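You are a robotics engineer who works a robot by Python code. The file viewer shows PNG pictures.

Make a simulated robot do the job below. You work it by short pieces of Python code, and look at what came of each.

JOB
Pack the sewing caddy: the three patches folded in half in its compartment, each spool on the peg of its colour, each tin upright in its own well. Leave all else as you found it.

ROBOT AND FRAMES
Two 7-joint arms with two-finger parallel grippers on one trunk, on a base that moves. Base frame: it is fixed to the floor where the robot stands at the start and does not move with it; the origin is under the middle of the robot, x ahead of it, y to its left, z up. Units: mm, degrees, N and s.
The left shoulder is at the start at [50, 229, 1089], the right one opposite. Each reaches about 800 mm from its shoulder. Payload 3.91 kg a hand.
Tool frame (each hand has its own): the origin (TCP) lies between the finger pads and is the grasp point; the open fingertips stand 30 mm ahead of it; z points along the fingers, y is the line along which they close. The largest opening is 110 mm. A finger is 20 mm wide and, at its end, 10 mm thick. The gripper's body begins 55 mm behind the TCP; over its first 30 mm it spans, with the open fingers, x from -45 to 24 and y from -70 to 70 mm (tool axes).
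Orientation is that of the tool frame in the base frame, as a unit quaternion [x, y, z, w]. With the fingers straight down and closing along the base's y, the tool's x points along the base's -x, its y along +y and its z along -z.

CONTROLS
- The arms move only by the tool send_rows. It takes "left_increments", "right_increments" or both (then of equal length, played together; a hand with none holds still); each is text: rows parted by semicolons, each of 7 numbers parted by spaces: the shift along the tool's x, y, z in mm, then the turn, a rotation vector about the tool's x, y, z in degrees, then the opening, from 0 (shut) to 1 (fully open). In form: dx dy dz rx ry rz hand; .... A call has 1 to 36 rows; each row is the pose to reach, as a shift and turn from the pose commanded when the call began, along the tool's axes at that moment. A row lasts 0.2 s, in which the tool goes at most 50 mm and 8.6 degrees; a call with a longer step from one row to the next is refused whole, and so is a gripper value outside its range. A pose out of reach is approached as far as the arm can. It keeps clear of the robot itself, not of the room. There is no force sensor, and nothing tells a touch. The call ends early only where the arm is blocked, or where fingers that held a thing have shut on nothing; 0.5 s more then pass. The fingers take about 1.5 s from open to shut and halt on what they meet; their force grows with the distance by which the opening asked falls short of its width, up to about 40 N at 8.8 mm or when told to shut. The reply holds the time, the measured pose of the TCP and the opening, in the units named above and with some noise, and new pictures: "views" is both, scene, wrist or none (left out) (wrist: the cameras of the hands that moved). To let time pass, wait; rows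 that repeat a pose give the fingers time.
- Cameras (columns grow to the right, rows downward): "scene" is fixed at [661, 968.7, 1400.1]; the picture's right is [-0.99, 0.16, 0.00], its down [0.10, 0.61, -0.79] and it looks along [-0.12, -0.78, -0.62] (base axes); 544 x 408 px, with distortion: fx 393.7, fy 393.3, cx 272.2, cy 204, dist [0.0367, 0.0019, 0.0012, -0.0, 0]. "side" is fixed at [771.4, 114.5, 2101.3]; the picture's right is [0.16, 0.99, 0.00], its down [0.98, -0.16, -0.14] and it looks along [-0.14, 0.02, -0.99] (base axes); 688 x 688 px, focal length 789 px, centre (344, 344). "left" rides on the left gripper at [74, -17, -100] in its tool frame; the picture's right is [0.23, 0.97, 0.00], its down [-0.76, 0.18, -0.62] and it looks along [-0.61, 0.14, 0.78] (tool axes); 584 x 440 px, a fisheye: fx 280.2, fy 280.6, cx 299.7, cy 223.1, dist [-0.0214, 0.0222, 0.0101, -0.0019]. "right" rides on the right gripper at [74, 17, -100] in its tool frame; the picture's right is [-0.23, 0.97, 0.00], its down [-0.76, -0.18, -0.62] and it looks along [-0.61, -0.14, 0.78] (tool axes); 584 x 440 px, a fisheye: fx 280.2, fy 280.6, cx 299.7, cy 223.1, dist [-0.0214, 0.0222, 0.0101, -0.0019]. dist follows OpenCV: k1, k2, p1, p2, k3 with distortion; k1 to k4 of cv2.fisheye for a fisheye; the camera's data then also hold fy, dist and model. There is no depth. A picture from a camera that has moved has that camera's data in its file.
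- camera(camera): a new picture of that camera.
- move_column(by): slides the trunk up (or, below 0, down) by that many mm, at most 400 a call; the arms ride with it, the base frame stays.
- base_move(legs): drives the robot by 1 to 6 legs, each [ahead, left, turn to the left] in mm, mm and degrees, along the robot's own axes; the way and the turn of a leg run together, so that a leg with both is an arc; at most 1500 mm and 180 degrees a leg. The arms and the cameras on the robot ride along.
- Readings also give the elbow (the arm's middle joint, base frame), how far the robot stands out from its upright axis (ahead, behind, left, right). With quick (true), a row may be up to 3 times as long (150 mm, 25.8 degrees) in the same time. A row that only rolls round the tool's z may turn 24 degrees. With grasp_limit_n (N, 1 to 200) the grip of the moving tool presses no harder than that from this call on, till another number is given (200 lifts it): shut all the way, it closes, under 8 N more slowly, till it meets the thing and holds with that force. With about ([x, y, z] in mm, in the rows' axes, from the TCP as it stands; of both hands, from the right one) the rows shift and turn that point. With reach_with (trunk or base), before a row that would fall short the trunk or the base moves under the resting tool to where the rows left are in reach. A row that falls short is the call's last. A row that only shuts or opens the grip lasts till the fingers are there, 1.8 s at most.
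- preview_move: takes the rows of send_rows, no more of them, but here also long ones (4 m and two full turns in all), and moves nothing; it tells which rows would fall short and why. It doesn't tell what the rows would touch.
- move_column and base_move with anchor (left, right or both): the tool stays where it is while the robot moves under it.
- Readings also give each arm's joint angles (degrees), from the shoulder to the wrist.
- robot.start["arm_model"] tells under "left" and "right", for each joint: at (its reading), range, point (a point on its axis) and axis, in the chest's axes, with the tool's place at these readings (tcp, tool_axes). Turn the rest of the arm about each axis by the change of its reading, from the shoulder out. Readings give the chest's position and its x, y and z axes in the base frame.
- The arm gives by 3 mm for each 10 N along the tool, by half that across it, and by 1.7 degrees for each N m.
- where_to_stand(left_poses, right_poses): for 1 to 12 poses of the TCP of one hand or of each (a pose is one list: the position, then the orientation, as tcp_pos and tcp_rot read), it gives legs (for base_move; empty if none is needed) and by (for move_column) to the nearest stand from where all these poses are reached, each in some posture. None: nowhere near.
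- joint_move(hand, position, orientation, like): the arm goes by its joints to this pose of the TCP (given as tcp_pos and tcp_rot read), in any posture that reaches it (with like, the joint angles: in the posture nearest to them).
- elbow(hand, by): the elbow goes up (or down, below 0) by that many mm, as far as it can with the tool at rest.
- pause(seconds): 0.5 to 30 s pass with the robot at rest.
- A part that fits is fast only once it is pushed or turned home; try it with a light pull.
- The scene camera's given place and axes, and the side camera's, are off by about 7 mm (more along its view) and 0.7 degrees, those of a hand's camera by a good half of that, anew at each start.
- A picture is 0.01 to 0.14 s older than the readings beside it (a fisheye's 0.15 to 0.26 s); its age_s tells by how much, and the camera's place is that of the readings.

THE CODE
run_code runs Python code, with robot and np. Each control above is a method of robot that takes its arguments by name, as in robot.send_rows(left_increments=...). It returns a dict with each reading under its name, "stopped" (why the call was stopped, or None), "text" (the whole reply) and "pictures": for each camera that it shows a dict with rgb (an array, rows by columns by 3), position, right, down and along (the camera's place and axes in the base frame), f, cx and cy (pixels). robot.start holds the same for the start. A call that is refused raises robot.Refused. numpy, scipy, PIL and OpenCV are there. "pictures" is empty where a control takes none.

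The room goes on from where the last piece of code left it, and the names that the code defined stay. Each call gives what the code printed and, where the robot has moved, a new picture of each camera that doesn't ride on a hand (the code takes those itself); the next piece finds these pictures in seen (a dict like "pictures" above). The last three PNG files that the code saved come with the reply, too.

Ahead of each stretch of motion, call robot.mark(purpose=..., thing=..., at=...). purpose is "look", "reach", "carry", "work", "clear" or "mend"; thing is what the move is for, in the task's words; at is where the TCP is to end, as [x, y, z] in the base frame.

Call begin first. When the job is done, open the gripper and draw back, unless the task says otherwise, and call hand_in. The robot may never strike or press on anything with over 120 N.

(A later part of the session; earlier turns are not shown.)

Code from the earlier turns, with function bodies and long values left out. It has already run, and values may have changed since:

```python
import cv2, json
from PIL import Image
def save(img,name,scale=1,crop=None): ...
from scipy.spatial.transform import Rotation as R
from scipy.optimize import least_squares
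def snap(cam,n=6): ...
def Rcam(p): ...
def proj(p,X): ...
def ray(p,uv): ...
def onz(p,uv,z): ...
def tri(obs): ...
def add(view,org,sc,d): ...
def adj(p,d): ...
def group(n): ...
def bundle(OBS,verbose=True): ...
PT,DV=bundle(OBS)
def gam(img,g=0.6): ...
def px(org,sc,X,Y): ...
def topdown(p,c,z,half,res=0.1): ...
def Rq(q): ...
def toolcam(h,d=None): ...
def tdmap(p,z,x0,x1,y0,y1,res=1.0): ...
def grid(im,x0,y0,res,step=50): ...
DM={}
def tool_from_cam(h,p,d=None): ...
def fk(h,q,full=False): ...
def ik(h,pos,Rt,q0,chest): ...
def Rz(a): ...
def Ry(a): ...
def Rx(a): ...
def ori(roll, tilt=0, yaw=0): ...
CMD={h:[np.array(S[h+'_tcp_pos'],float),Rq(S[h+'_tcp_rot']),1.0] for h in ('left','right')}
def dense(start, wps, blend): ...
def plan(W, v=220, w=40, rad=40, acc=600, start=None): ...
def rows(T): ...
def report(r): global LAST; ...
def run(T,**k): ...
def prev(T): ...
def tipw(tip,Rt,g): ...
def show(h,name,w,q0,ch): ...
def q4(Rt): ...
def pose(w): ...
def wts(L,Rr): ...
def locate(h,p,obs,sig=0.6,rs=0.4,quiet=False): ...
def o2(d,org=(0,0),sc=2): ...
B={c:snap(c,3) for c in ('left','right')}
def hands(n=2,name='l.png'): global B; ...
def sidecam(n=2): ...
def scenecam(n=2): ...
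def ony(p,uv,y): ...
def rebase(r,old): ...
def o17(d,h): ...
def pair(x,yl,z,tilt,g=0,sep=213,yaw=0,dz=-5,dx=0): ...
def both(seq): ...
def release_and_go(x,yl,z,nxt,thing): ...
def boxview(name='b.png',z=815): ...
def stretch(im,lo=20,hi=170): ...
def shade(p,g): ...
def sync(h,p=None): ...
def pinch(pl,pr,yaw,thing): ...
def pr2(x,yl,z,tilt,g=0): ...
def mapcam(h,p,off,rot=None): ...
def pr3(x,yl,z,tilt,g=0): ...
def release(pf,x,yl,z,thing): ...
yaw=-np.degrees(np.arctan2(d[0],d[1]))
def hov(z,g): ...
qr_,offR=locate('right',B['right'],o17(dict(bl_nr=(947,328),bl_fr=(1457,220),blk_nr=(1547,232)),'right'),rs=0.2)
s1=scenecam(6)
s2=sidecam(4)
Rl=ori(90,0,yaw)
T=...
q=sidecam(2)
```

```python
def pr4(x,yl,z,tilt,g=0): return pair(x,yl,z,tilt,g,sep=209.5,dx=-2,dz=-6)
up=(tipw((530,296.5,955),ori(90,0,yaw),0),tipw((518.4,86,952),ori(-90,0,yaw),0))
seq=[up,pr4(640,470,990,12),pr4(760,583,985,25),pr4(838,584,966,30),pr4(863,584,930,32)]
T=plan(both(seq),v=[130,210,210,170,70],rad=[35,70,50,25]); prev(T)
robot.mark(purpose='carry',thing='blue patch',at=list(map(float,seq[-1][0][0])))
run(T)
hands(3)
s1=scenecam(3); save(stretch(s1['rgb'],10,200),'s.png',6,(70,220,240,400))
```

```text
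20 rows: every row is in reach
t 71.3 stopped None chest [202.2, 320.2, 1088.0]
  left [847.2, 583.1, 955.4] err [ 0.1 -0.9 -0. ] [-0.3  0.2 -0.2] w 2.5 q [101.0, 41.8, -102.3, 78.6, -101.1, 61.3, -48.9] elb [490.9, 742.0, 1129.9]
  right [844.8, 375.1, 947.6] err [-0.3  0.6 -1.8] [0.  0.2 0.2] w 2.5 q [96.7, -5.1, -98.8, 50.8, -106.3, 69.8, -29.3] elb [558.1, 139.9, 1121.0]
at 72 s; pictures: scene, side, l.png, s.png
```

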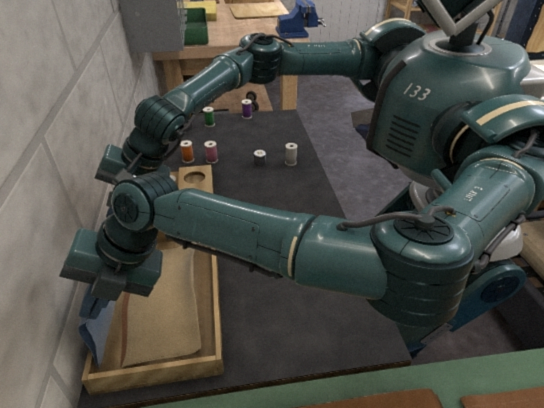

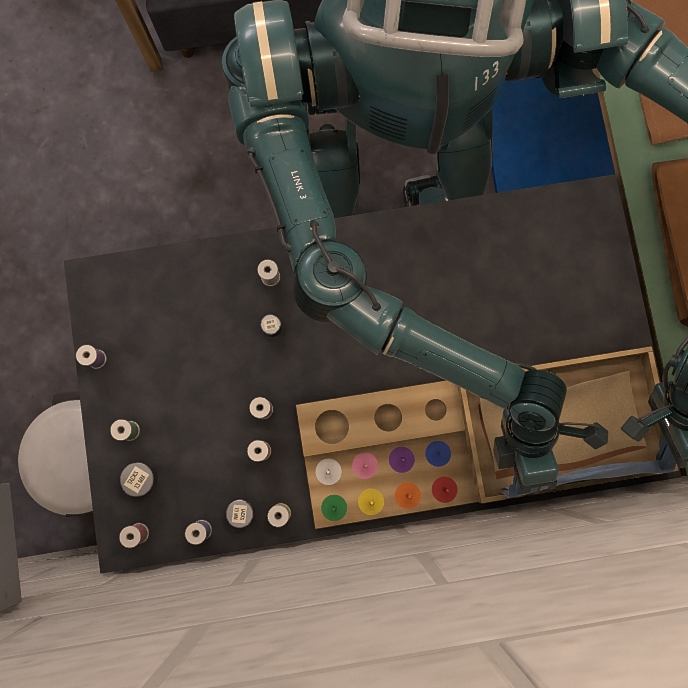

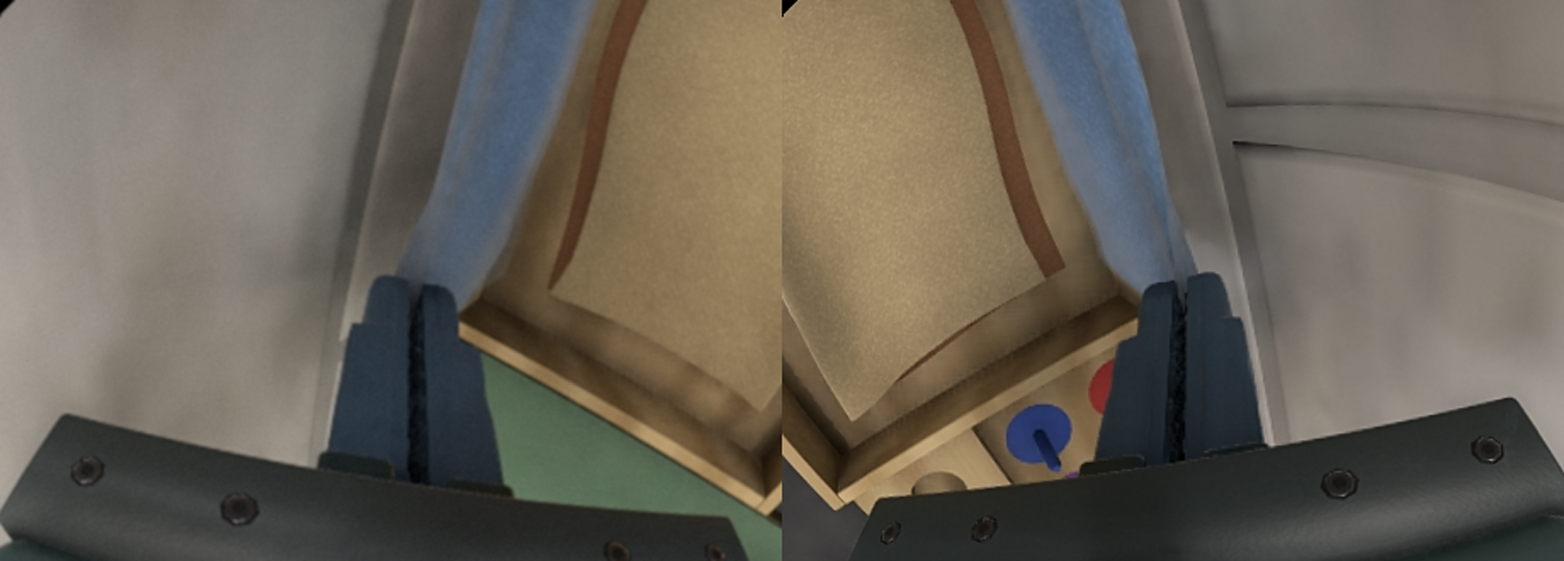

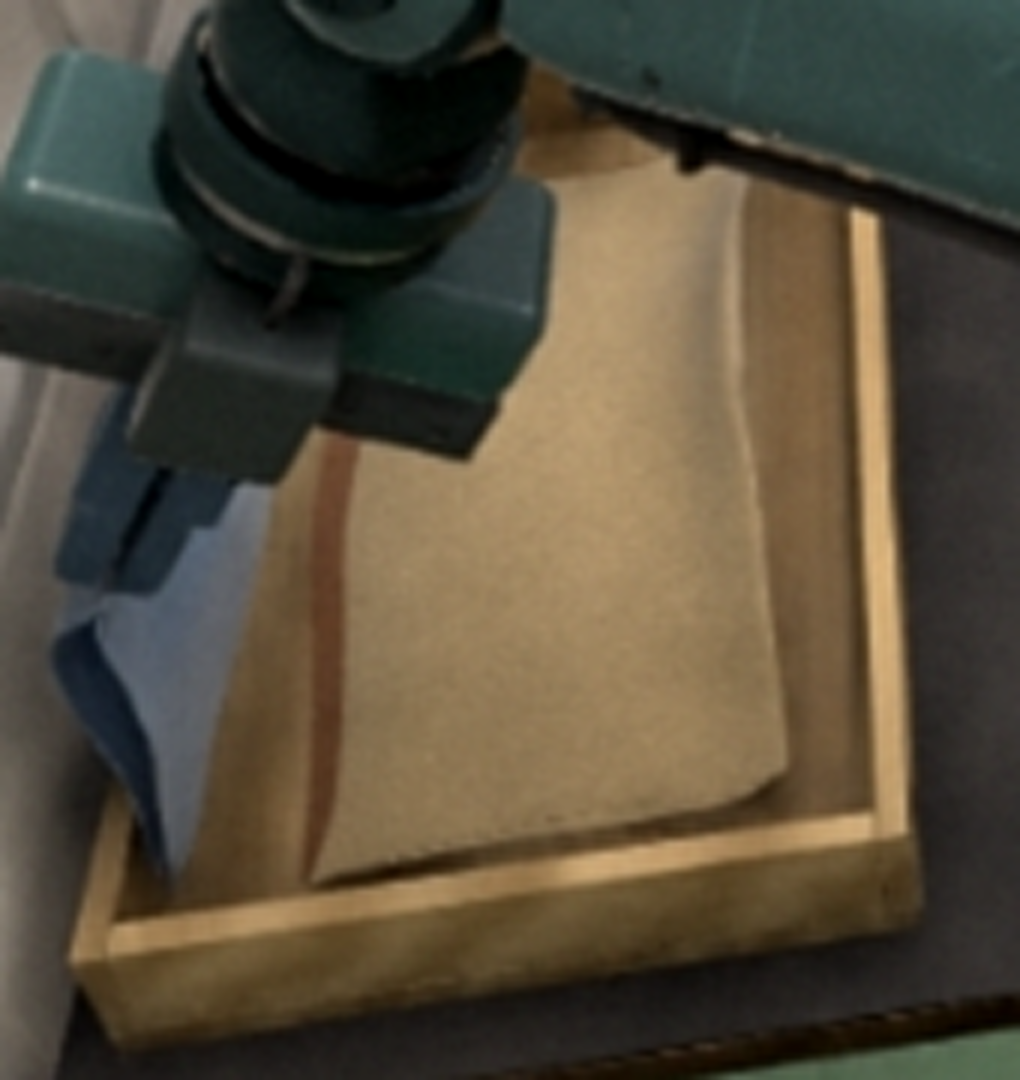

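```python
seq=[pr4(*a) for a in [(859,584,926,32),(846,584,922,32),(828,584,918,31),(809,584,911,30),(791,584,899,30),(776,584,883,30),(762,584,866,30),(750,584,851,30),(741,584,840,30),(736,584,834,30)]]
T=both(seq)
robot.mark(purpose='work',thing='blue patch',at=list(map(float,seq[-1][0][0])))
run({h:[list(w) for w in T[h]] for h in T})
hands(2)
s1=scenecam(3); save(stretch(s1['rgb'],10,200),'s.png',6,(70,230,240,395)); boxview(z=820)
```

```text
t 74.5 stopped None chest [202.3, 320.2, 1087.7]
  left [721.8, 583.4, 860.0] err [ 0.8 -0.6  0. ] [0.2 0.1 0.1] w 2.5 q [96.4, 57.2, -109.8, 110.1, -119.2, 59.1, -26.8] elb [433.9, 800.9, 1101.1]
  right [718.5, 374.6, 852.5] err [-0.5  0.1 -1.5] [0.  0.1 0.2] w 2.5 q [92.6, 3.9, -105.9, 86.6, -117.5, 72.5, 0.9] elb [563.1, 90.9, 1095.9]
at 74 s; pictures: scene, side, l.png, s.png, b.png
```

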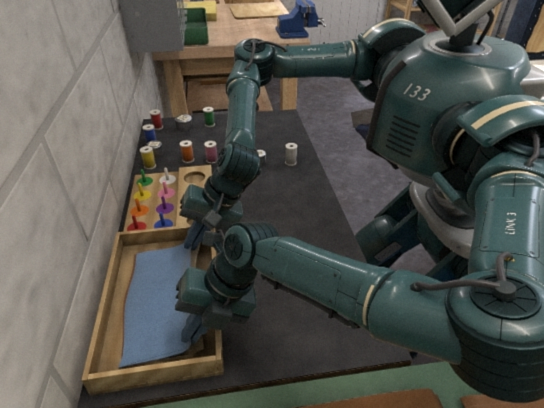

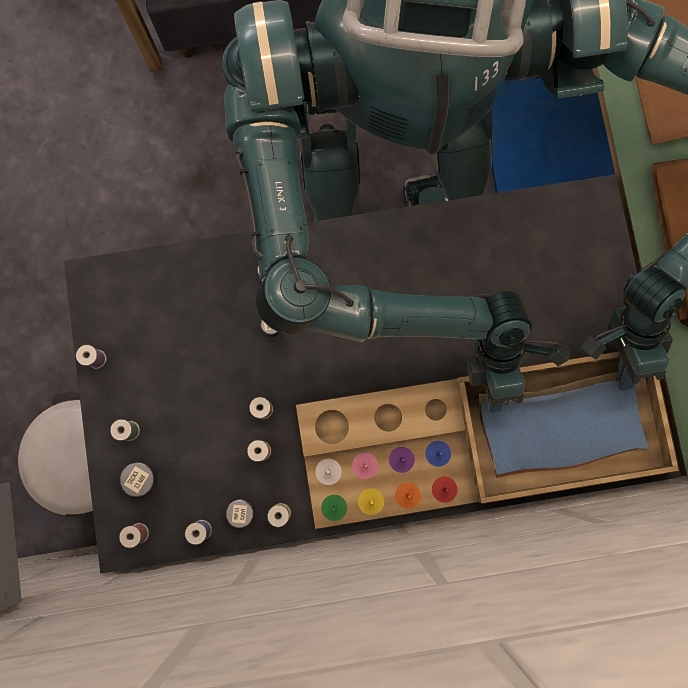

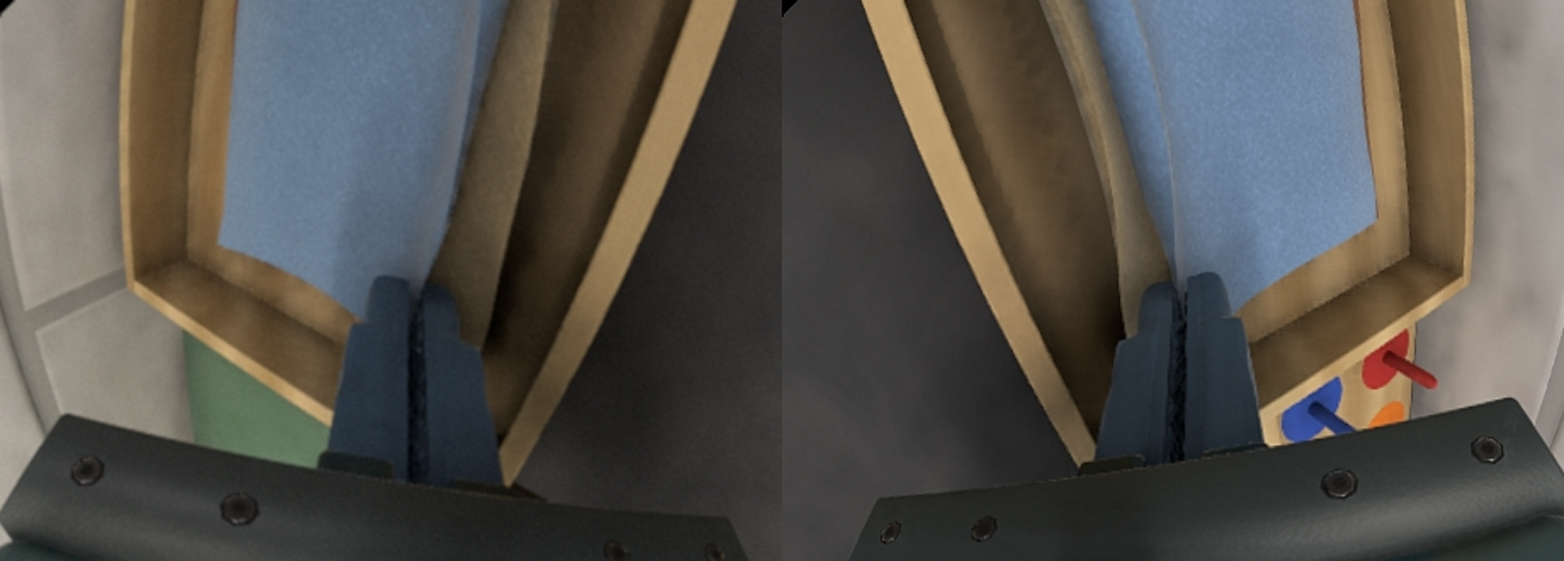

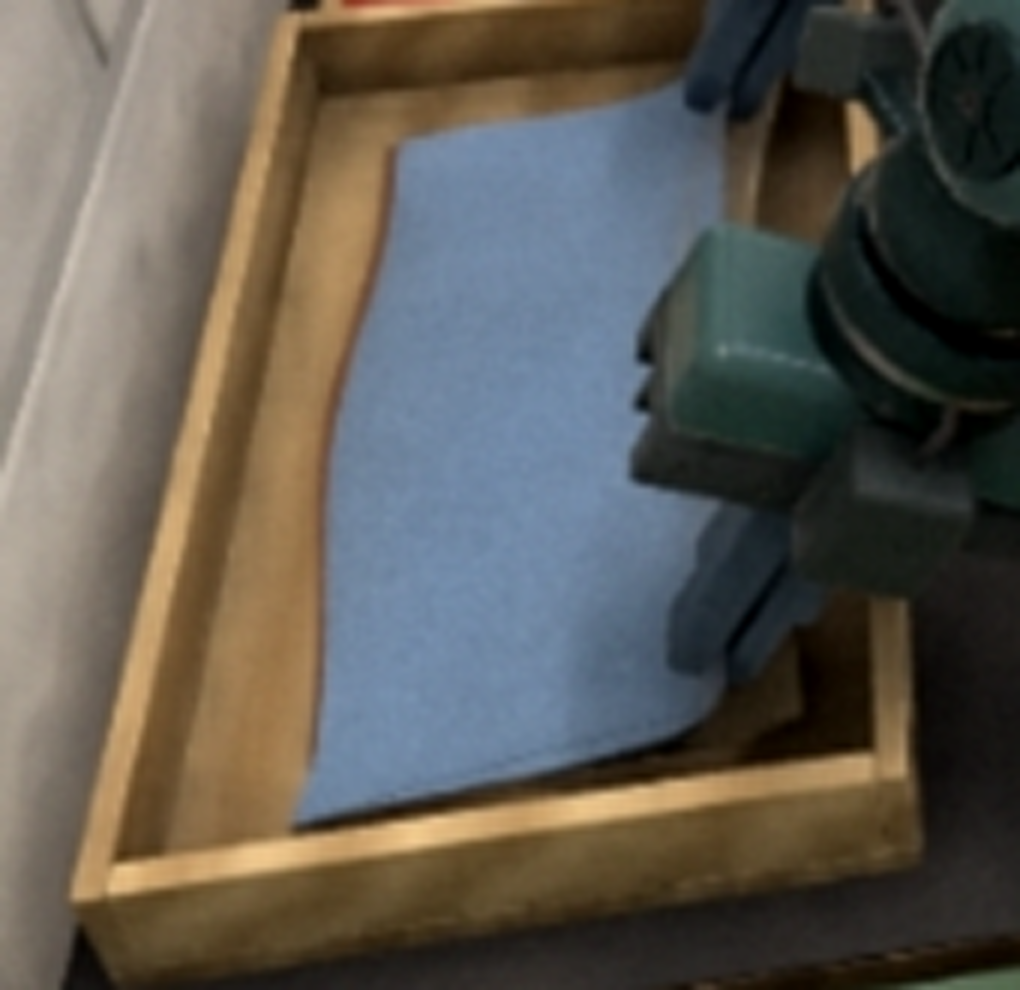

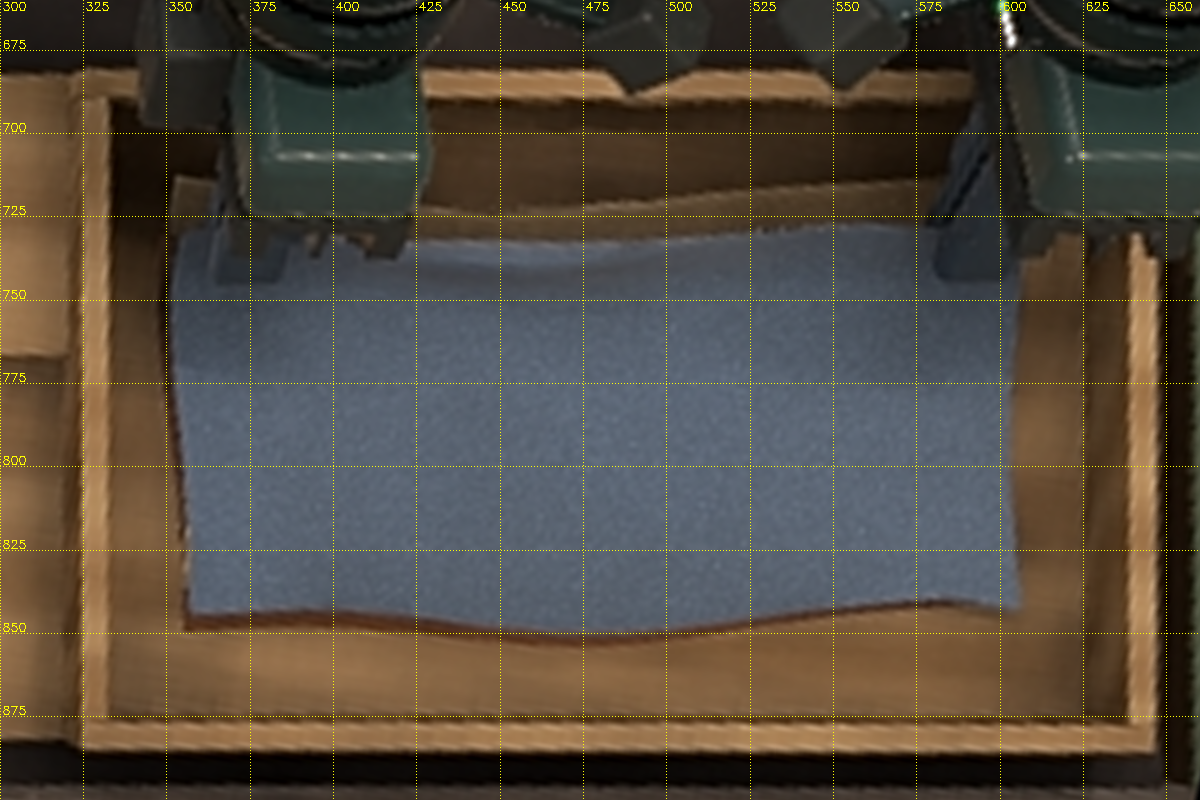

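```python
OFF=np.array([1.5,-3.0,3.0])   # map minus told, right hand
def gpose(xy,h,tilt=35,yaw=0,g=.45,back=0,up=0,zt=12,off=None):
    Rt=ori(180,tilt,yaw); off=OFF if off is None else off
    return (np.array([xy[0],xy[1],h+up],float)-(zt+back)*Rt[:,2]-off,Rt,g)
ch=np.array([202.3,320.2,1088.]); qs=[80,30,-80,85,-100,60,20]
for k,yw in [('s_green',0),('s_yellow',0),('s_orange',0),('s_red',0),('s_blue',0),('s_purple',0),('s_pink',0),('s_white',80),('tL',0),('tM',0),('tS',45),('p_green',0),('p_red',0),('p_blue',0),('p_white',0),('wL',0),('wS',0)]:
    show('right',k,gpose(PT[k],842,35,yw),qs,ch)
release(pr4,736,584,834,'blue patch')
park=[tipw((650,585,915),ori(90,20),.19),tipw((560,585,930),ori(90,5),.19),tipw((540,585,930),ori(90,0),.19)]
Wr=[tipw((680,320,915),ori(-105,30),.25),gpose(PT['s_green'],842,g=.47,back=60,up=35),gpose(PT['s_green'],842,g=.47,back=45,up=12)]
T=plan({'left':park,'right':Wr},v=[220,235,120],rad=[50,25]); prev(T)
robot.mark(purpose='reach',thing='green spool',at=list(map(float,Wr[-1][0])))
run(T)
H=snap('right',4); save(H['rgb'],'r.png',2); boxview(z=820)
s1=scenecam(4); s2=sidecam(3); save(stretch(s1['rgb'],10,200),'s.png',6,(85,215,235,390))
```

```text
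right s_green e0.0 [ 72  90 -88  95 -95  40   7] elb [ 270 -219 1083] d 443
right s_yellow e0.0 [  75   49  -83   80 -120   56   38] elb [ 465 -129 1035] d 493
right s_orange e0.0 [  71   66  -82  106 -126   58   49] elb [ 387 -185 1044] d 397
right s_red e0.0 [ 72  56 -74  48 -91  50 -12] elb [ 434 -155 1036] d 574
right s_blue e0.0 [  75   55  -81   65 -104   49   13] elb [ 440 -151 1040] d 536
right s_purple e0.0 [ 79 112 -99 106 -85  36 -10] elb [ 155 -203 1103] d 400
right s_pink e0.0 [  68   75  -83  122 -132   60   58] elb [ 348 -202 1053] d 331
right s_white e0.0 [ 76 104 -98 138 -73  50 -60] elb [ 196 -214 1100] d 257
right tL e0.0 [ 71  75 -82  79 -96  45   5] elb [ 345 -204 1060] d 496
right tM e0.0 [  75   55  -82   79 -114   52   30] elb [ 438 -153 1040] d 496
right tS e0.0 [  70   97  -92  137 -101   39   -5] elb [ 237 -219 1093] d 263
right p_green e0.0 [  76   39  -83   81 -126   61   49] elb [ 499  -89 1029] d 491
right p_red e0.0 [  79   14  -88   69 -131   68   63] elb [ 553   38 1029] d 524
right p_blue e0.0 [  76   19  -86   86 -136   76   71] elb [ 543    7 1017] d 471
right p_white e0.0 [  73   47  -82   97 -131   66   57] elb [ 469 -121 1024] d 434
right wL e0.0 [  69   52  -81  114 -136   72   66] elb [ 446 -141 1018] d 366
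right wS e0.0 [  73   23  -85  103 -140   85   80] elb [ 533  -10 1002] d 412
t 76.4 stopped None chest [202.3, 320.2, 1087.6]
  left [697.3, 583.7, 905.7] err [ 0.3 -0.3 -0.3] [0.2 0.1 0.1] w 20.5 q [103.1, 61.2, -109.0, 117.1, -114.5, 64.8, -27.4] elb [414.0, 812.0, 1119.1]
  right [694.3, 374.7, 898.9] err [-0.7  0.2 -1.1] [0.  0.1 0.2] w 21.1 q [97.5, 5.5, -102.4, 93.2, -113.7, 77.8, 2.8] elb [561.0, 82.0, 1124.1]
16 rows: every row is in reach
t 80.0 stopped None chest [202.2, 320.3, 1087.7]
  left [540.4, 584.3, 960.0] err [ 0.4 -0.7  0. ] [-0.2 -0.1 -0.2] w 20.5 q [114.6, 69.1, -103.9, 129.4, -77.5, 91.5, -31.0] elb [370.1, 832.0, 1137.0]
  right [643.2, -215.4, 896.5] err [-0.6  0.5 -1.2] [-0.1  0.1 -0. ] w 51.5 q [97.2, 97.2, -102.8, 101.4, -95.6, 49.9, 6.0] elb [235.1, -219.0, 1081.0]
at 80 s; pictures: scene, side, r.png, b.png, s.png
```

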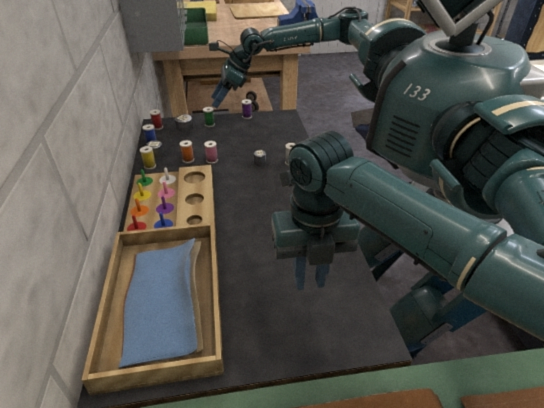

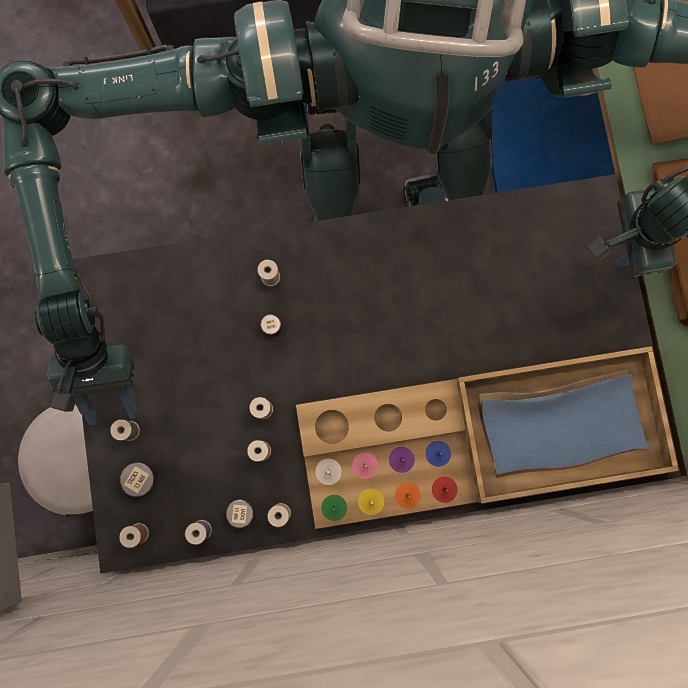

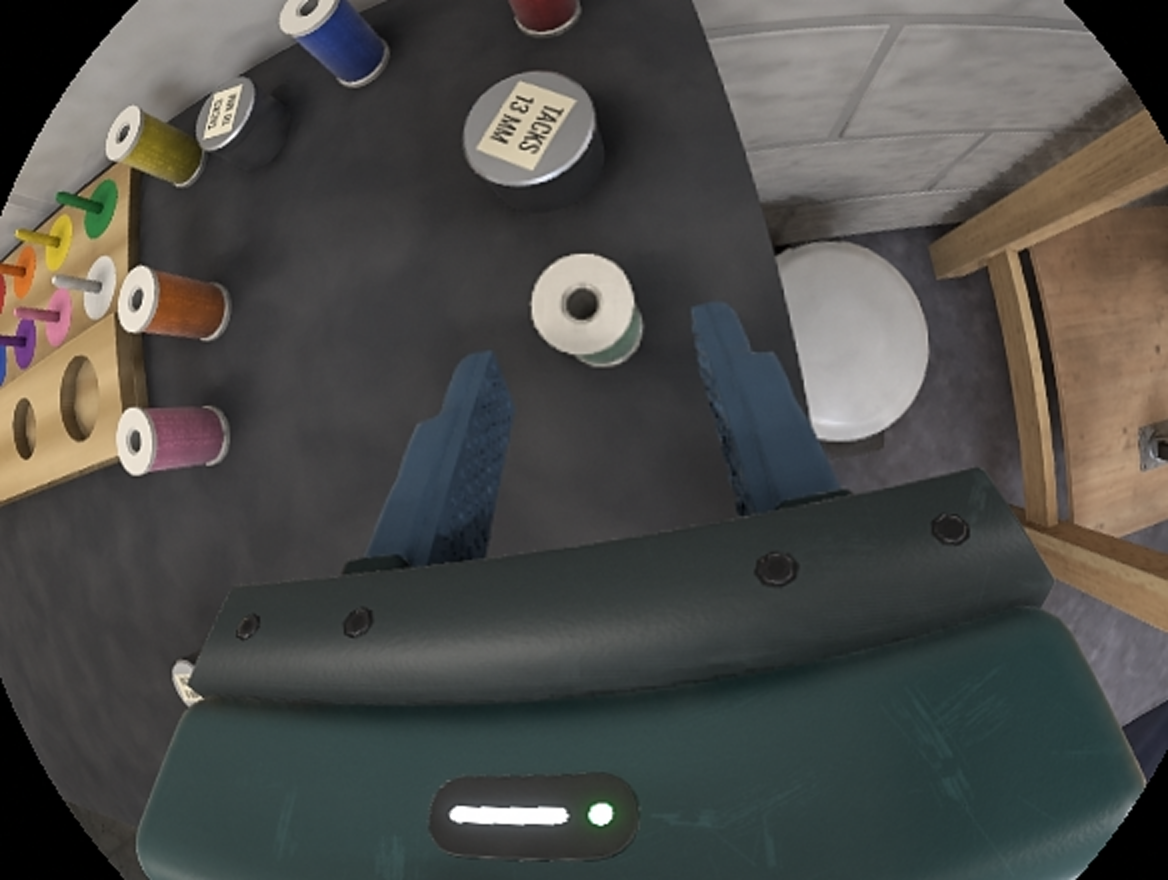

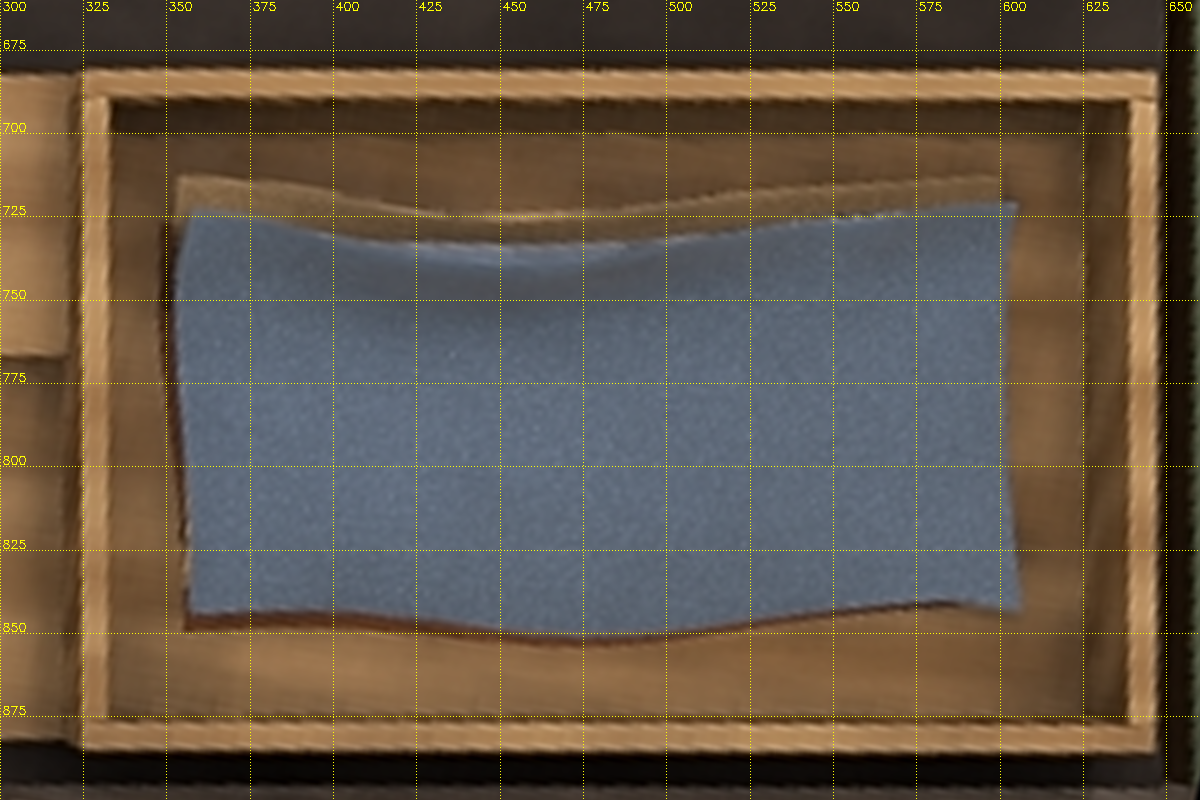

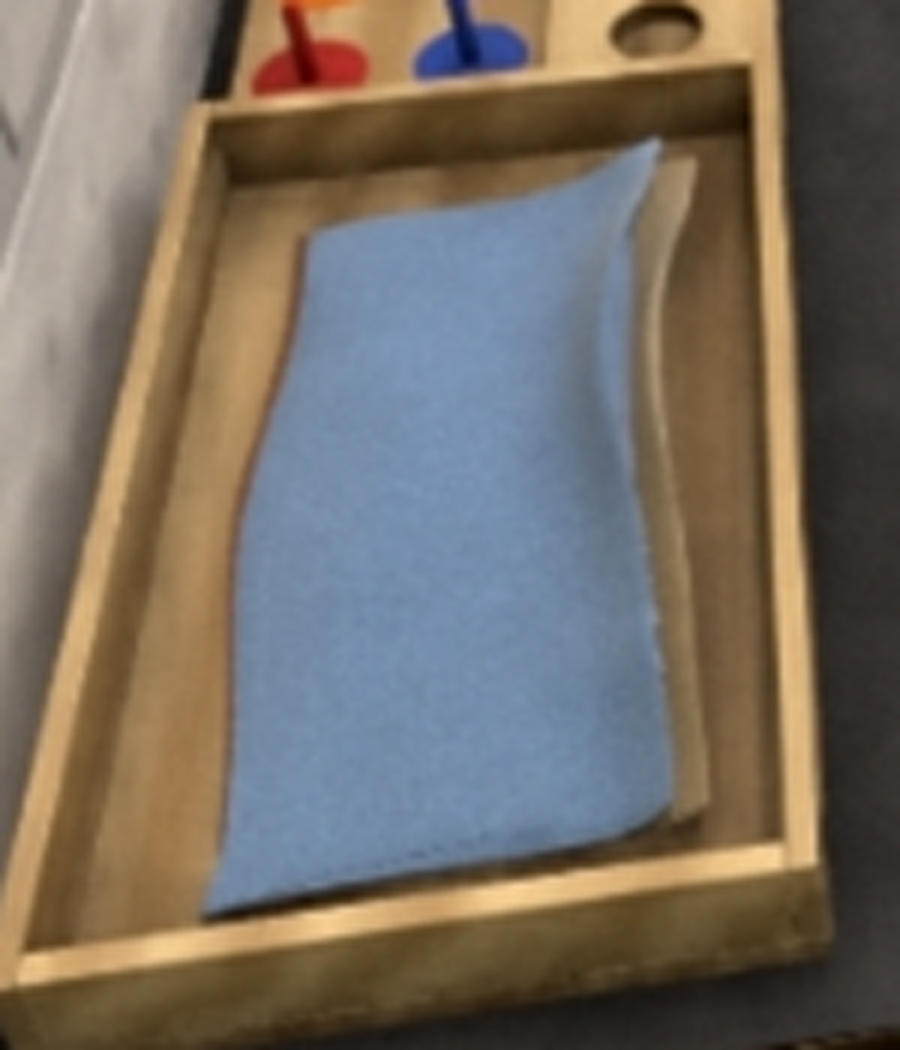

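```python
print('blue fold right',tri([(s2,proj(s2,[722,357,820])[0]),(s1,px((85,215),6,658,138))]),'left',tri([(s2,proj(s2,[720.5,605,820])[0]),(s1,px((85,215),6,673,798))]))
from scipy.ndimage import map_coordinates, gaussian_filter1d
COL=['green','yellow','orange','red','blue','purple','pink','white']
def gmask(p,width,held=None):
    m=np.zeros((440,584),np.uint8)
    body=np.array([(0,440),(60,440),(66,400),(92,340),(112,290),(300,266),(490,230),(530,288),(584,400),(584,440)],np.int32); cv2.fillPoly(m,[body],1)
    tc=toolcam('right',DM['right'])
    for sg in (-1,1):
        for (z0,z1,t,w) in ((30.5,5,10.5,10.5),(12,-55,16,12.5)):
            P=np.array([(x,sg*(width/2+y),z) for x in (-w,w) for y in (-.5,t) for z in np.linspace(z0,z1,4)])
            cv2.fillConvexPoly(m,cv2.convexHull(np.round(proj(tc,P)).astype(np.int32)),1)
    m[np.hypot(*np.meshgrid(np.arange(584)-299.7,np.arange(440)-223.1))>300]=1
    return cv2.dilate(m,np.ones((3,3),np.uint8))
def cylmask(q,c,r,z0,z1):
    a=np.linspace(0,2*np.pi,24,endpoint=False)
    P=np.vstack([np.stack([c[0]+r*np.cos(a),c[1]+r*np.sin(a),np.full(24,z)],1) for z in (z0,z1)])
    uv=proj(q,P); m=np.zeros(q['rgb'].shape[:2],np.uint8)
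    if np.abs(uv).max()<1500: cv2.fillConvexPoly(m,cv2.convexHull(np.round(uv).astype(np.int32)),1)
    return m
def edges(q,c,r,rng,mask,pol=0,n=48,thr=6):
    img=q['rgb'].astype(np.float32); a=np.linspace(0,2*np.pi,n,endpoint=False); s=np.arange(-rng-1,rng+1.01,0.1)
    P=np.stack([c[0]+np.outer(np.cos(a),r+s),c[1]+np.outer(np.sin(a),r+s),np.full((n,len(s)),c[2])],2)
    uv=proj(q,P.reshape(-1,3)).reshape(n,len(s),2); Hh,Ww=img.shape[:2]
    V=np.stack([map_coordinates(img[...,k],[uv[...,1],uv[...,0]],order=1,mode='nearest') for k in range(3)],2)
    G=gaussian_filter1d(V,4,axis=1,order=1)*10
    g=np.linalg.norm(G,axis=2) if pol==0 else np.maximum(pol*G.sum(2)/1.73,0)
    out=[]
    for i in range(n):
        if uv[i].min()<2 or uv[i,:,0].max()>Ww-3 or uv[i,:,1].max()>Hh-3: continue
        j=10+np.argmax(g[i,10:-10])
        if j in(10,len(s)-11) or g[i,j]<thr: continue
        if mask is not None and mask[np.round(uv[i,j-8:j+9,1]).astype(int),np.round(uv[i,j-8:j+9,0]).astype(int)].any(): continue
        out.append(uv[i,j])
    return np.array(out).reshape(-1,2)
def fitcircle(q,c,r,mask=None,pol=0,rngs=(5,2.5,1.2),free_r=True):
    c=np.array(c,float); E=None
    for rng in rngs:
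        E=edges(q,c,r,min(rng,r-1.2),mask,pol)
        if len(E)<8: return None
        P=onz(q,E,c[2])[:,:2]
        s=least_squares(lambda x:np.r_[np.linalg.norm(P-x[:2],axis=1)-x[2],(x[2]-r)*(0.1 if free_r else 100)],np.r_[c[:2],r],loss='cauchy',f_scale=0.4)
        c[:2]=s.x[:2]; rr=s.x[2]
    return c,rr,E,np.median(np.abs(s.fun))
OBJ={k:PT['s_'+k].copy() for k in COL}; OBJ.update({k:PT[k].copy() for k in ('tS','tM','tL')})
RAD={k:16.5 for k in COL}; RAD.update(tS=16.5,tM=21.5,tL=26.5)
WR={'wS':17.5,'wM':22.5,'wL':27.5}; PLACED=set()
def landmarks(skip=()):
    L=[(k,OBJ[k],RAD[k],-1) for k in OBJ if k not in skip and k not in PLACED]
    L+=[('d_'+k,PT['d_'+k],21.0,0) for k in COL]+[(k,PT[k],WR[k],0) for k in WR if 't'+k[1] not in PLACED]
    return L
def fitpose(p,width,skip=(),extra=None,off=None,maxd=330,rs=0.3,show=None):
    base=adj(p,DM['right']); base['position']=base['position']+(OFF if off is None else off)
    gm=gmask(p,width); gm=gm if extra is None else gm|extra
    d=np.zeros(6); L=[l for l in landmarks(skip) if np.linalg.norm(l[1]-base['position'])<maxd]
    for rng in (5,2.5,1.5,1.2):
        q=adj(base,d); data=[]
        cm={k:cylmask(q,OBJ[k],RAD[k]+.7,OBJ[k][2]-(54 if k in COL else 33),OBJ[k][2]) for k in OBJ if k not in skip}
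        for k,c,r,pol in L:
            m=gm.copy()
            for kk in cm:
                if kk!=k and OBJ[kk][2]>c[2]+5: m|=cm[kk]
            E=edges(q,c,r,rng,m,pol)
            if len(E)>=5: data.append((k,c,r,E))
        def f(d):
            qq=adj(base,d); res=[]
            for k,c,r,E in data:
                res.append((np.linalg.norm(onz(qq,E,c[2])[:,:2]-c[:2],axis=1)-r)/0.4*(1 if k[0] in 'dw' else .7)*min(1,(200/np.linalg.norm(c-qq['position']))**2))
            return np.concatenate(res+[d[:3]/1.5,d[3:]/rs*3])
        s=least_squares(f,d,loss='soft_l1'); d=s.x
    q=adj(base,d); a,Ra=tool_from_cam('right',p); b,Rb=tool_from_cam('right',q,DM['right'])
    print('pose: off',b-a,'rot',np.round(np.degrees(R.from_matrix(Rb@Ra.T).as_rotvec()),2).tolist(),'n',{k:len(E) for k,_,_,E in data},'med %.2f'%np.median(np.abs(s.fun)*.4))
    q['data']=data
    return q,b-a,Rb
def overlay(q,name,circles=(),pts=(),crop=(60,0,540,300),sc=3):
    im=cv2.resize(q['rgb'],None,fx=sc,fy=sc,interpolation=cv2.INTER_CUBIC); a=np.linspace(0,2*np.pi,40,endpoint=False)
    def dot(uv,col,r=1):
        for u in uv:
            if np.abs(u).max()<2000: cv2.circle(im,tuple(np.round((u+.5)*sc-.5).astype(int).tolist()),r,col,-1)
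    for k,c,r,E in q.get('data',[]):
        dot(proj(q,np.stack([c[0]+r*np.cos(a),c[1]+r*np.sin(a),np.full(40,c[2])],1)),(0,255,255))
    for c,r in circles: dot(proj(q,np.stack([c[0]+r*np.cos(a),c[1]+r*np.sin(a),np.full(40,c[2])],1)),(255,0,255))
    for X in pts: dot(proj(q,X),(255,0,0),3)
    x0,y0,x1,y1=crop; Image.fromarray(im[y0*sc:y1*sc,x0*sc:x1*sc]).save(name)
q,off,Rb=fitpose(H,51.5)
f=fitcircle(q,OBJ['green'],16.5,gmask(H,51.5),-1); print(f[0],f[1],f[3],OBJ['green'])
fh=fitcircle(q,OBJ['green'],5.5,None,1,rngs=(2,1.2)); print('hole',fh[0],fh[1])
overlay(q,'r.png',[(f[0],f[1])],crop=(0,0,480,300))
```

```text
blue fold right [723.7 354.2 835.7] left [721.4 602.3 827.3]
pose: off [-3.9 -7.   6. ] rot [-0.67, -0.84, -0.43] n {'green': 48, 'orange': 42, 'blue': 14, 'pink': 48, 'tM': 35, 'tL': 43} med 0.16
[ 678.2 -218.8  853.6] 16.175725283677235 0.07486567222521145 [ 678.  -218.9  853.6]
hole [ 677.9 -218.9  853.6] 5.051083410763875
at 80 s; pictures: r.png
```

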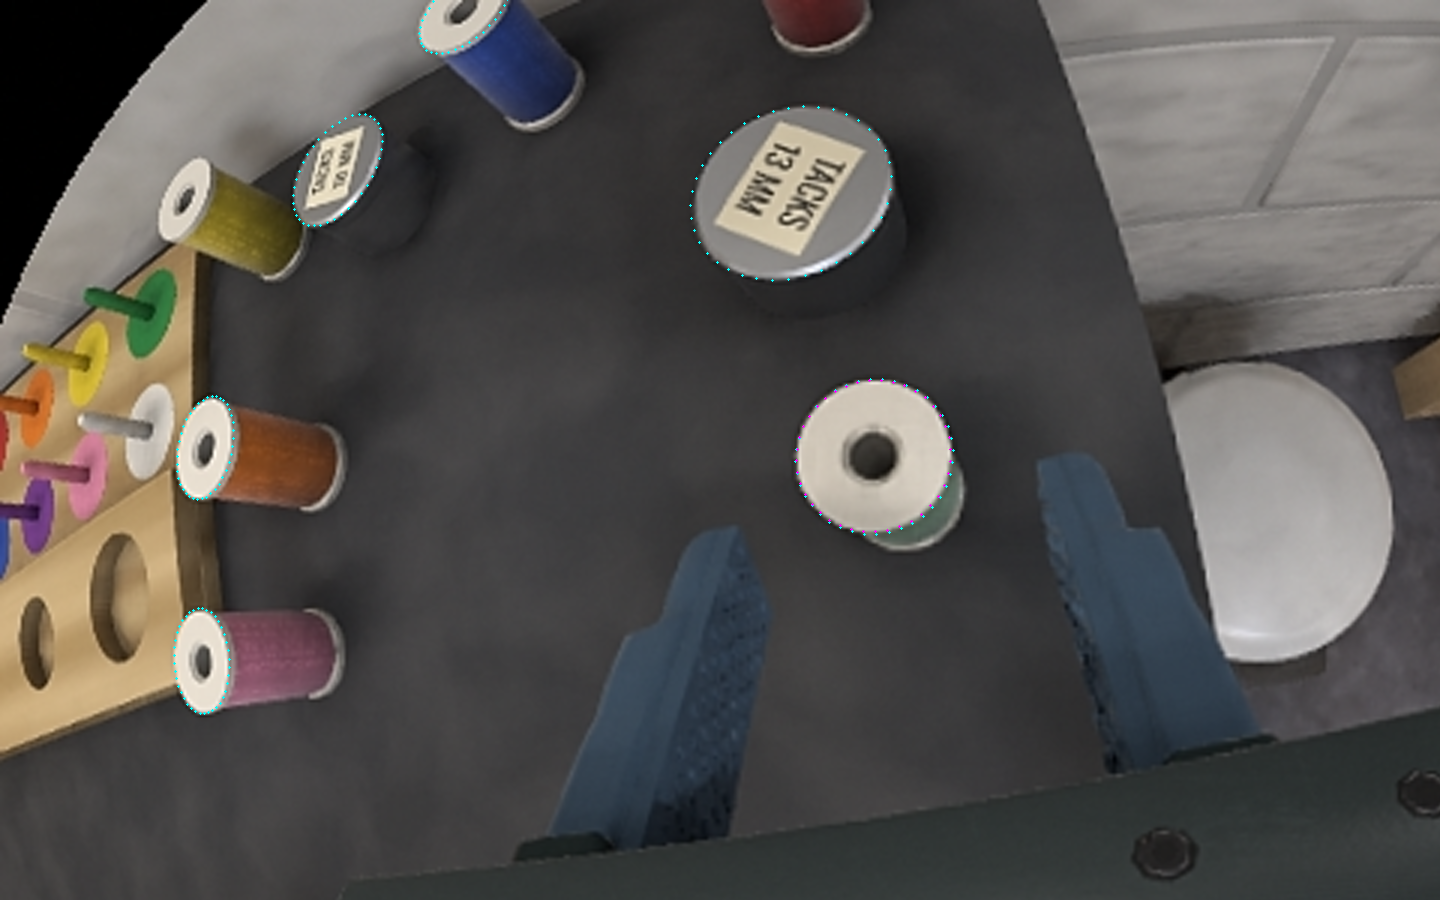

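```python
for k in COL: RAD[k]=16.2
RAD.update(tS=16.2,tM=21.2,tL=26.2)
def look(width,n=4,**k):
    global H,Q,OFF,RERR
    H=snap('right',n); Q,off,Rb=fitpose(H,width,**k); a,Ra=tool_from_cam('right',H)
    CMD['right']=[a,Ra,CMD['right'][2]]; OFF=off; RERR=Rb@Ra.T
def told(w): return (w[0],RERR.T@w[1],w[2])
def grasp(k,thing,h=842,yaw=0,g=.47,tilt=35,zt=12,shut=.2,lim=12):
    c=OBJ[k]; W=[told(gpose(c,h,tilt,yaw,g,back=15,up=3,zt=zt)),told(gpose(c,h,tilt,yaw,g,zt=zt))]
    robot.mark(purpose='reach',thing=thing,at=list(map(float,W[-1][0])))
    T=plan({'right':W},v=[110,70],rad=10); w=W[-1]
    T['right'].append([w[0],w[1],0.0])
    return run(T,grasp_limit_n=lim)
look(51.5)
r=grasp('green','green spool')
H=snap('right',4); Qg,offg,Rg=fitpose(H,r['right_width'])
f=fitcircle(Qg,OBJ['green'],16.2,gmask(H,r['right_width']),-1); print(f[0],f[1],f[3],OBJ['green'])
overlay(Qg,'r.png',[(f[0],f[1])],crop=(100,0,480,300))
```

```text
pose: off [-3.6 -7.1  5. ] rot [-0.49, -0.86, -0.39] n {'green': 48, 'orange': 47, 'blue': 21, 'pink': 47, 'tM': 35, 'tL': 48} med 0.12
t 82.9 stopped None chest [202.3, 320.3, 1087.7]
  left [540.7, 584.4, 960.0] err [ 0.7 -0.6  0. ] [-0.2 -0.1 -0.2] w 20.5 q [114.6, 69.1, -103.9, 129.3, -77.6, 91.5, -31.0] elb [370.1, 832.0, 1137.0]
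  right [675.8, -211.7, 846.7] err [ 1.1  0.1 -0.1] [ 0.2 -0.1  0.2] w 29.4 q [91.6, 88.9, -106.8, 93.4, -93.7, 40.7, 6.0] elb [279.0, -217.9, 1083.1]
pose: off [-2.4 -6.2  4.2] rot [-0.72, -0.93, -0.39] n {'green': 22, 'orange': 47, 'blue': 10, 'pink': 46, 'tM': 25, 'tL': 48} med 0.14
[ 678.4 -217.8  853.6] 16.036597029816484 0.04796080215858822 [ 678.  -218.9  853.6]
at 83 s; pictures: scene, side, r.png
```

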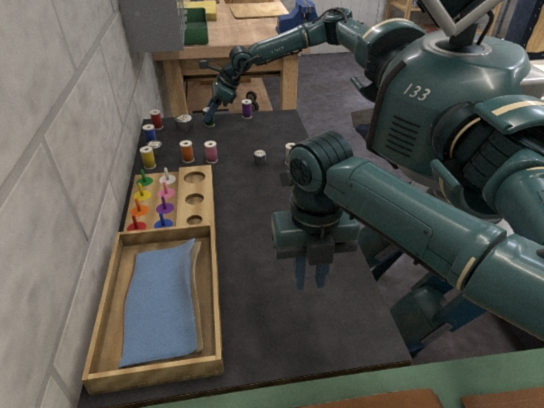

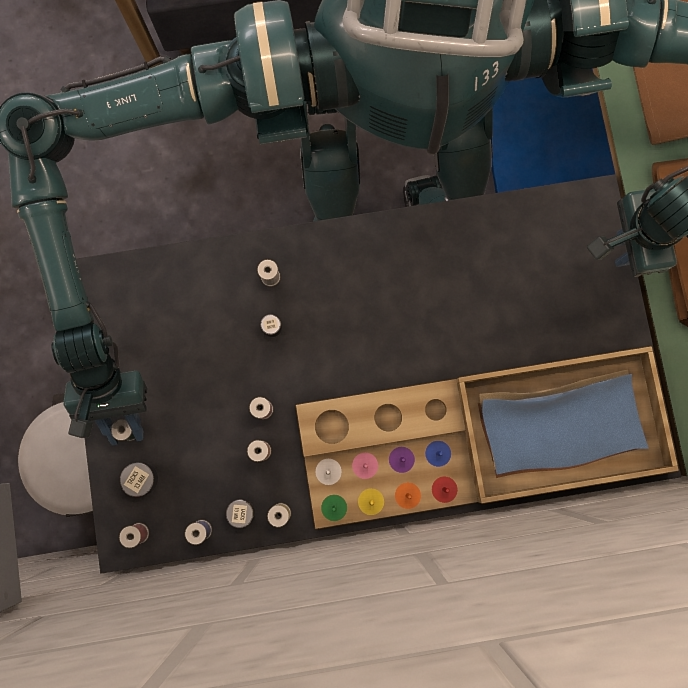

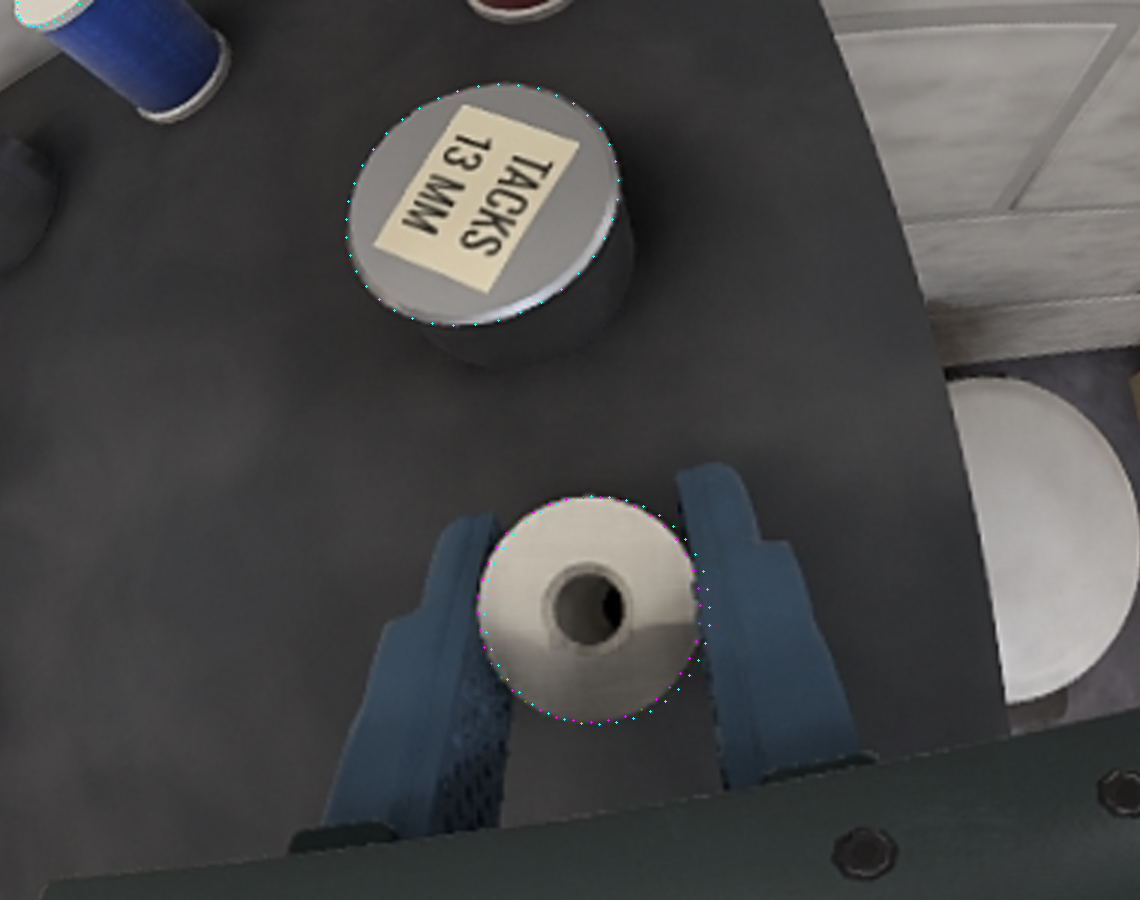

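```python
HELD={}
def record(k,Qc,Rb,c):
    b,_=tool_from_cam('right',Qc,DM['right'])
    HELD.update(k=k,top=Rb.T@(c-b),R=Rb.copy(),hgt=53.6 if k in COL else OBJ[k][2]-800)
    print('held top in tool',HELD['top'])
def hpose(xy,zb,g=0.0,dyaw=0):
    Rt=Rz(dyaw)@HELD['R']; return (np.array([xy[0],xy[1],zb+HELD['hgt']])-Rt@HELD['top']-OFF,RERR.T@Rt,g)
def carry(k,thing,dst,short=30,zb=861,zc=880,dyaw=0,off2=None):
    global OFF
    c=OBJ[k]; d=np.array(dst[:2])-[short,0]; u=(d-c[:2]); L=np.linalg.norm(u); u/=L
    W=[hpose(c[:2],zc)]
    if off2 is not None: OFF=np.array(off2,float)
    W+=[hpose(d-u*min(45,L/3),zc,dyaw=dyaw),hpose(d,zb,dyaw=dyaw)]
    T=plan({'right':W},v=[150,230,120],rad=[22,25])
    robot.mark(purpose='carry',thing=thing,at=list(map(float,W[-1][0])))
    return run(T)
record('green',Qg,Rg,f[0])
r=carry('green','green spool',PT['p_green'],off2=(-1,-4,5))
def heldmask(p):
    q=adj(p,DM['right']); b,Rb=tool_from_cam('right',q,DM['right']); c=b+Rb@HELD['top']
    return cylmask(q,c,RAD[HELD['k']]+1.2,c[2]-HELD['hgt'],c[2])
def look_held(width,n=4,**kw):
    global H,Q,OFF,RERR
    k=HELD['k']; H=snap('right',n); Q,off,Rb=fitpose(H,width,skip=(k,),extra=heldmask(H),**kw); a,Ra=tool_from_cam('right',H)
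    CMD['right']=[a,Ra,CMD['right'][2]]; OFF=off; RERR=Rb@Ra.T
    b=a+off; c=b+Rb@HELD['top']; f=fitcircle(Q,c,RAD[k],gmask(H,width),-1,rngs=(3,1.5,1.0))
    print('held top',c,'seen',f[0],'r %.2f'%f[1],'n',len(f[2]),'tilt since grasp',np.round(np.degrees(R.from_matrix(Rb@HELD['R'].T).as_rotvec()),2).tolist())
    return f,c
f,c=look_held(r['right_width'])
overlay(Q,'r.png',[(f[0],f[1]),(f[0]-[0,0,53.6],5.1)],[PT['p_'+k] for k in COL],crop=(60,0,480,300))
```

```text
held top in tool [5.9 0.  0.9]
t 85.9 stopped None chest [202.2, 320.2, 1087.5]
  left [540.7, 584.2, 960.0] err [ 0.7 -0.8  0. ] [-0.1 -0.1 -0.2] w 20.5 q [114.6, 69.0, -103.8, 129.3, -77.5, 91.5, -31.0] elb [370.1, 832.0, 1137.0]
  right [820.1, 95.1, 907.0] err [0.4 0.4 0.1] [-0.   0.3 -0. ] w 29.4 q [95.0, 43.3, -101.3, 89.5, -113.4, 59.4, 54.6] elb [492.2, -106.0, 1104.0]
pose: off [-0.9 -6.1  5.9] rot [-0.28, -1.09, -0.65] n {'yellow': 47, 'blue': 47, 'tM': 48, 'd_green': 19, 'd_yellow': 27, 'd_orange': 45, 'd_red': 46, 'd_blue': 37, 'd_purple': 26, 'd_white': 8} med 0.12
held top [824.2  89.1 915.7] seen [823.4  89.6 915.7] r 16.72 n 17 tilt since grasp [0.35, -0.03, -0.22]
at 86 s; pictures: scene, side, r.png
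```

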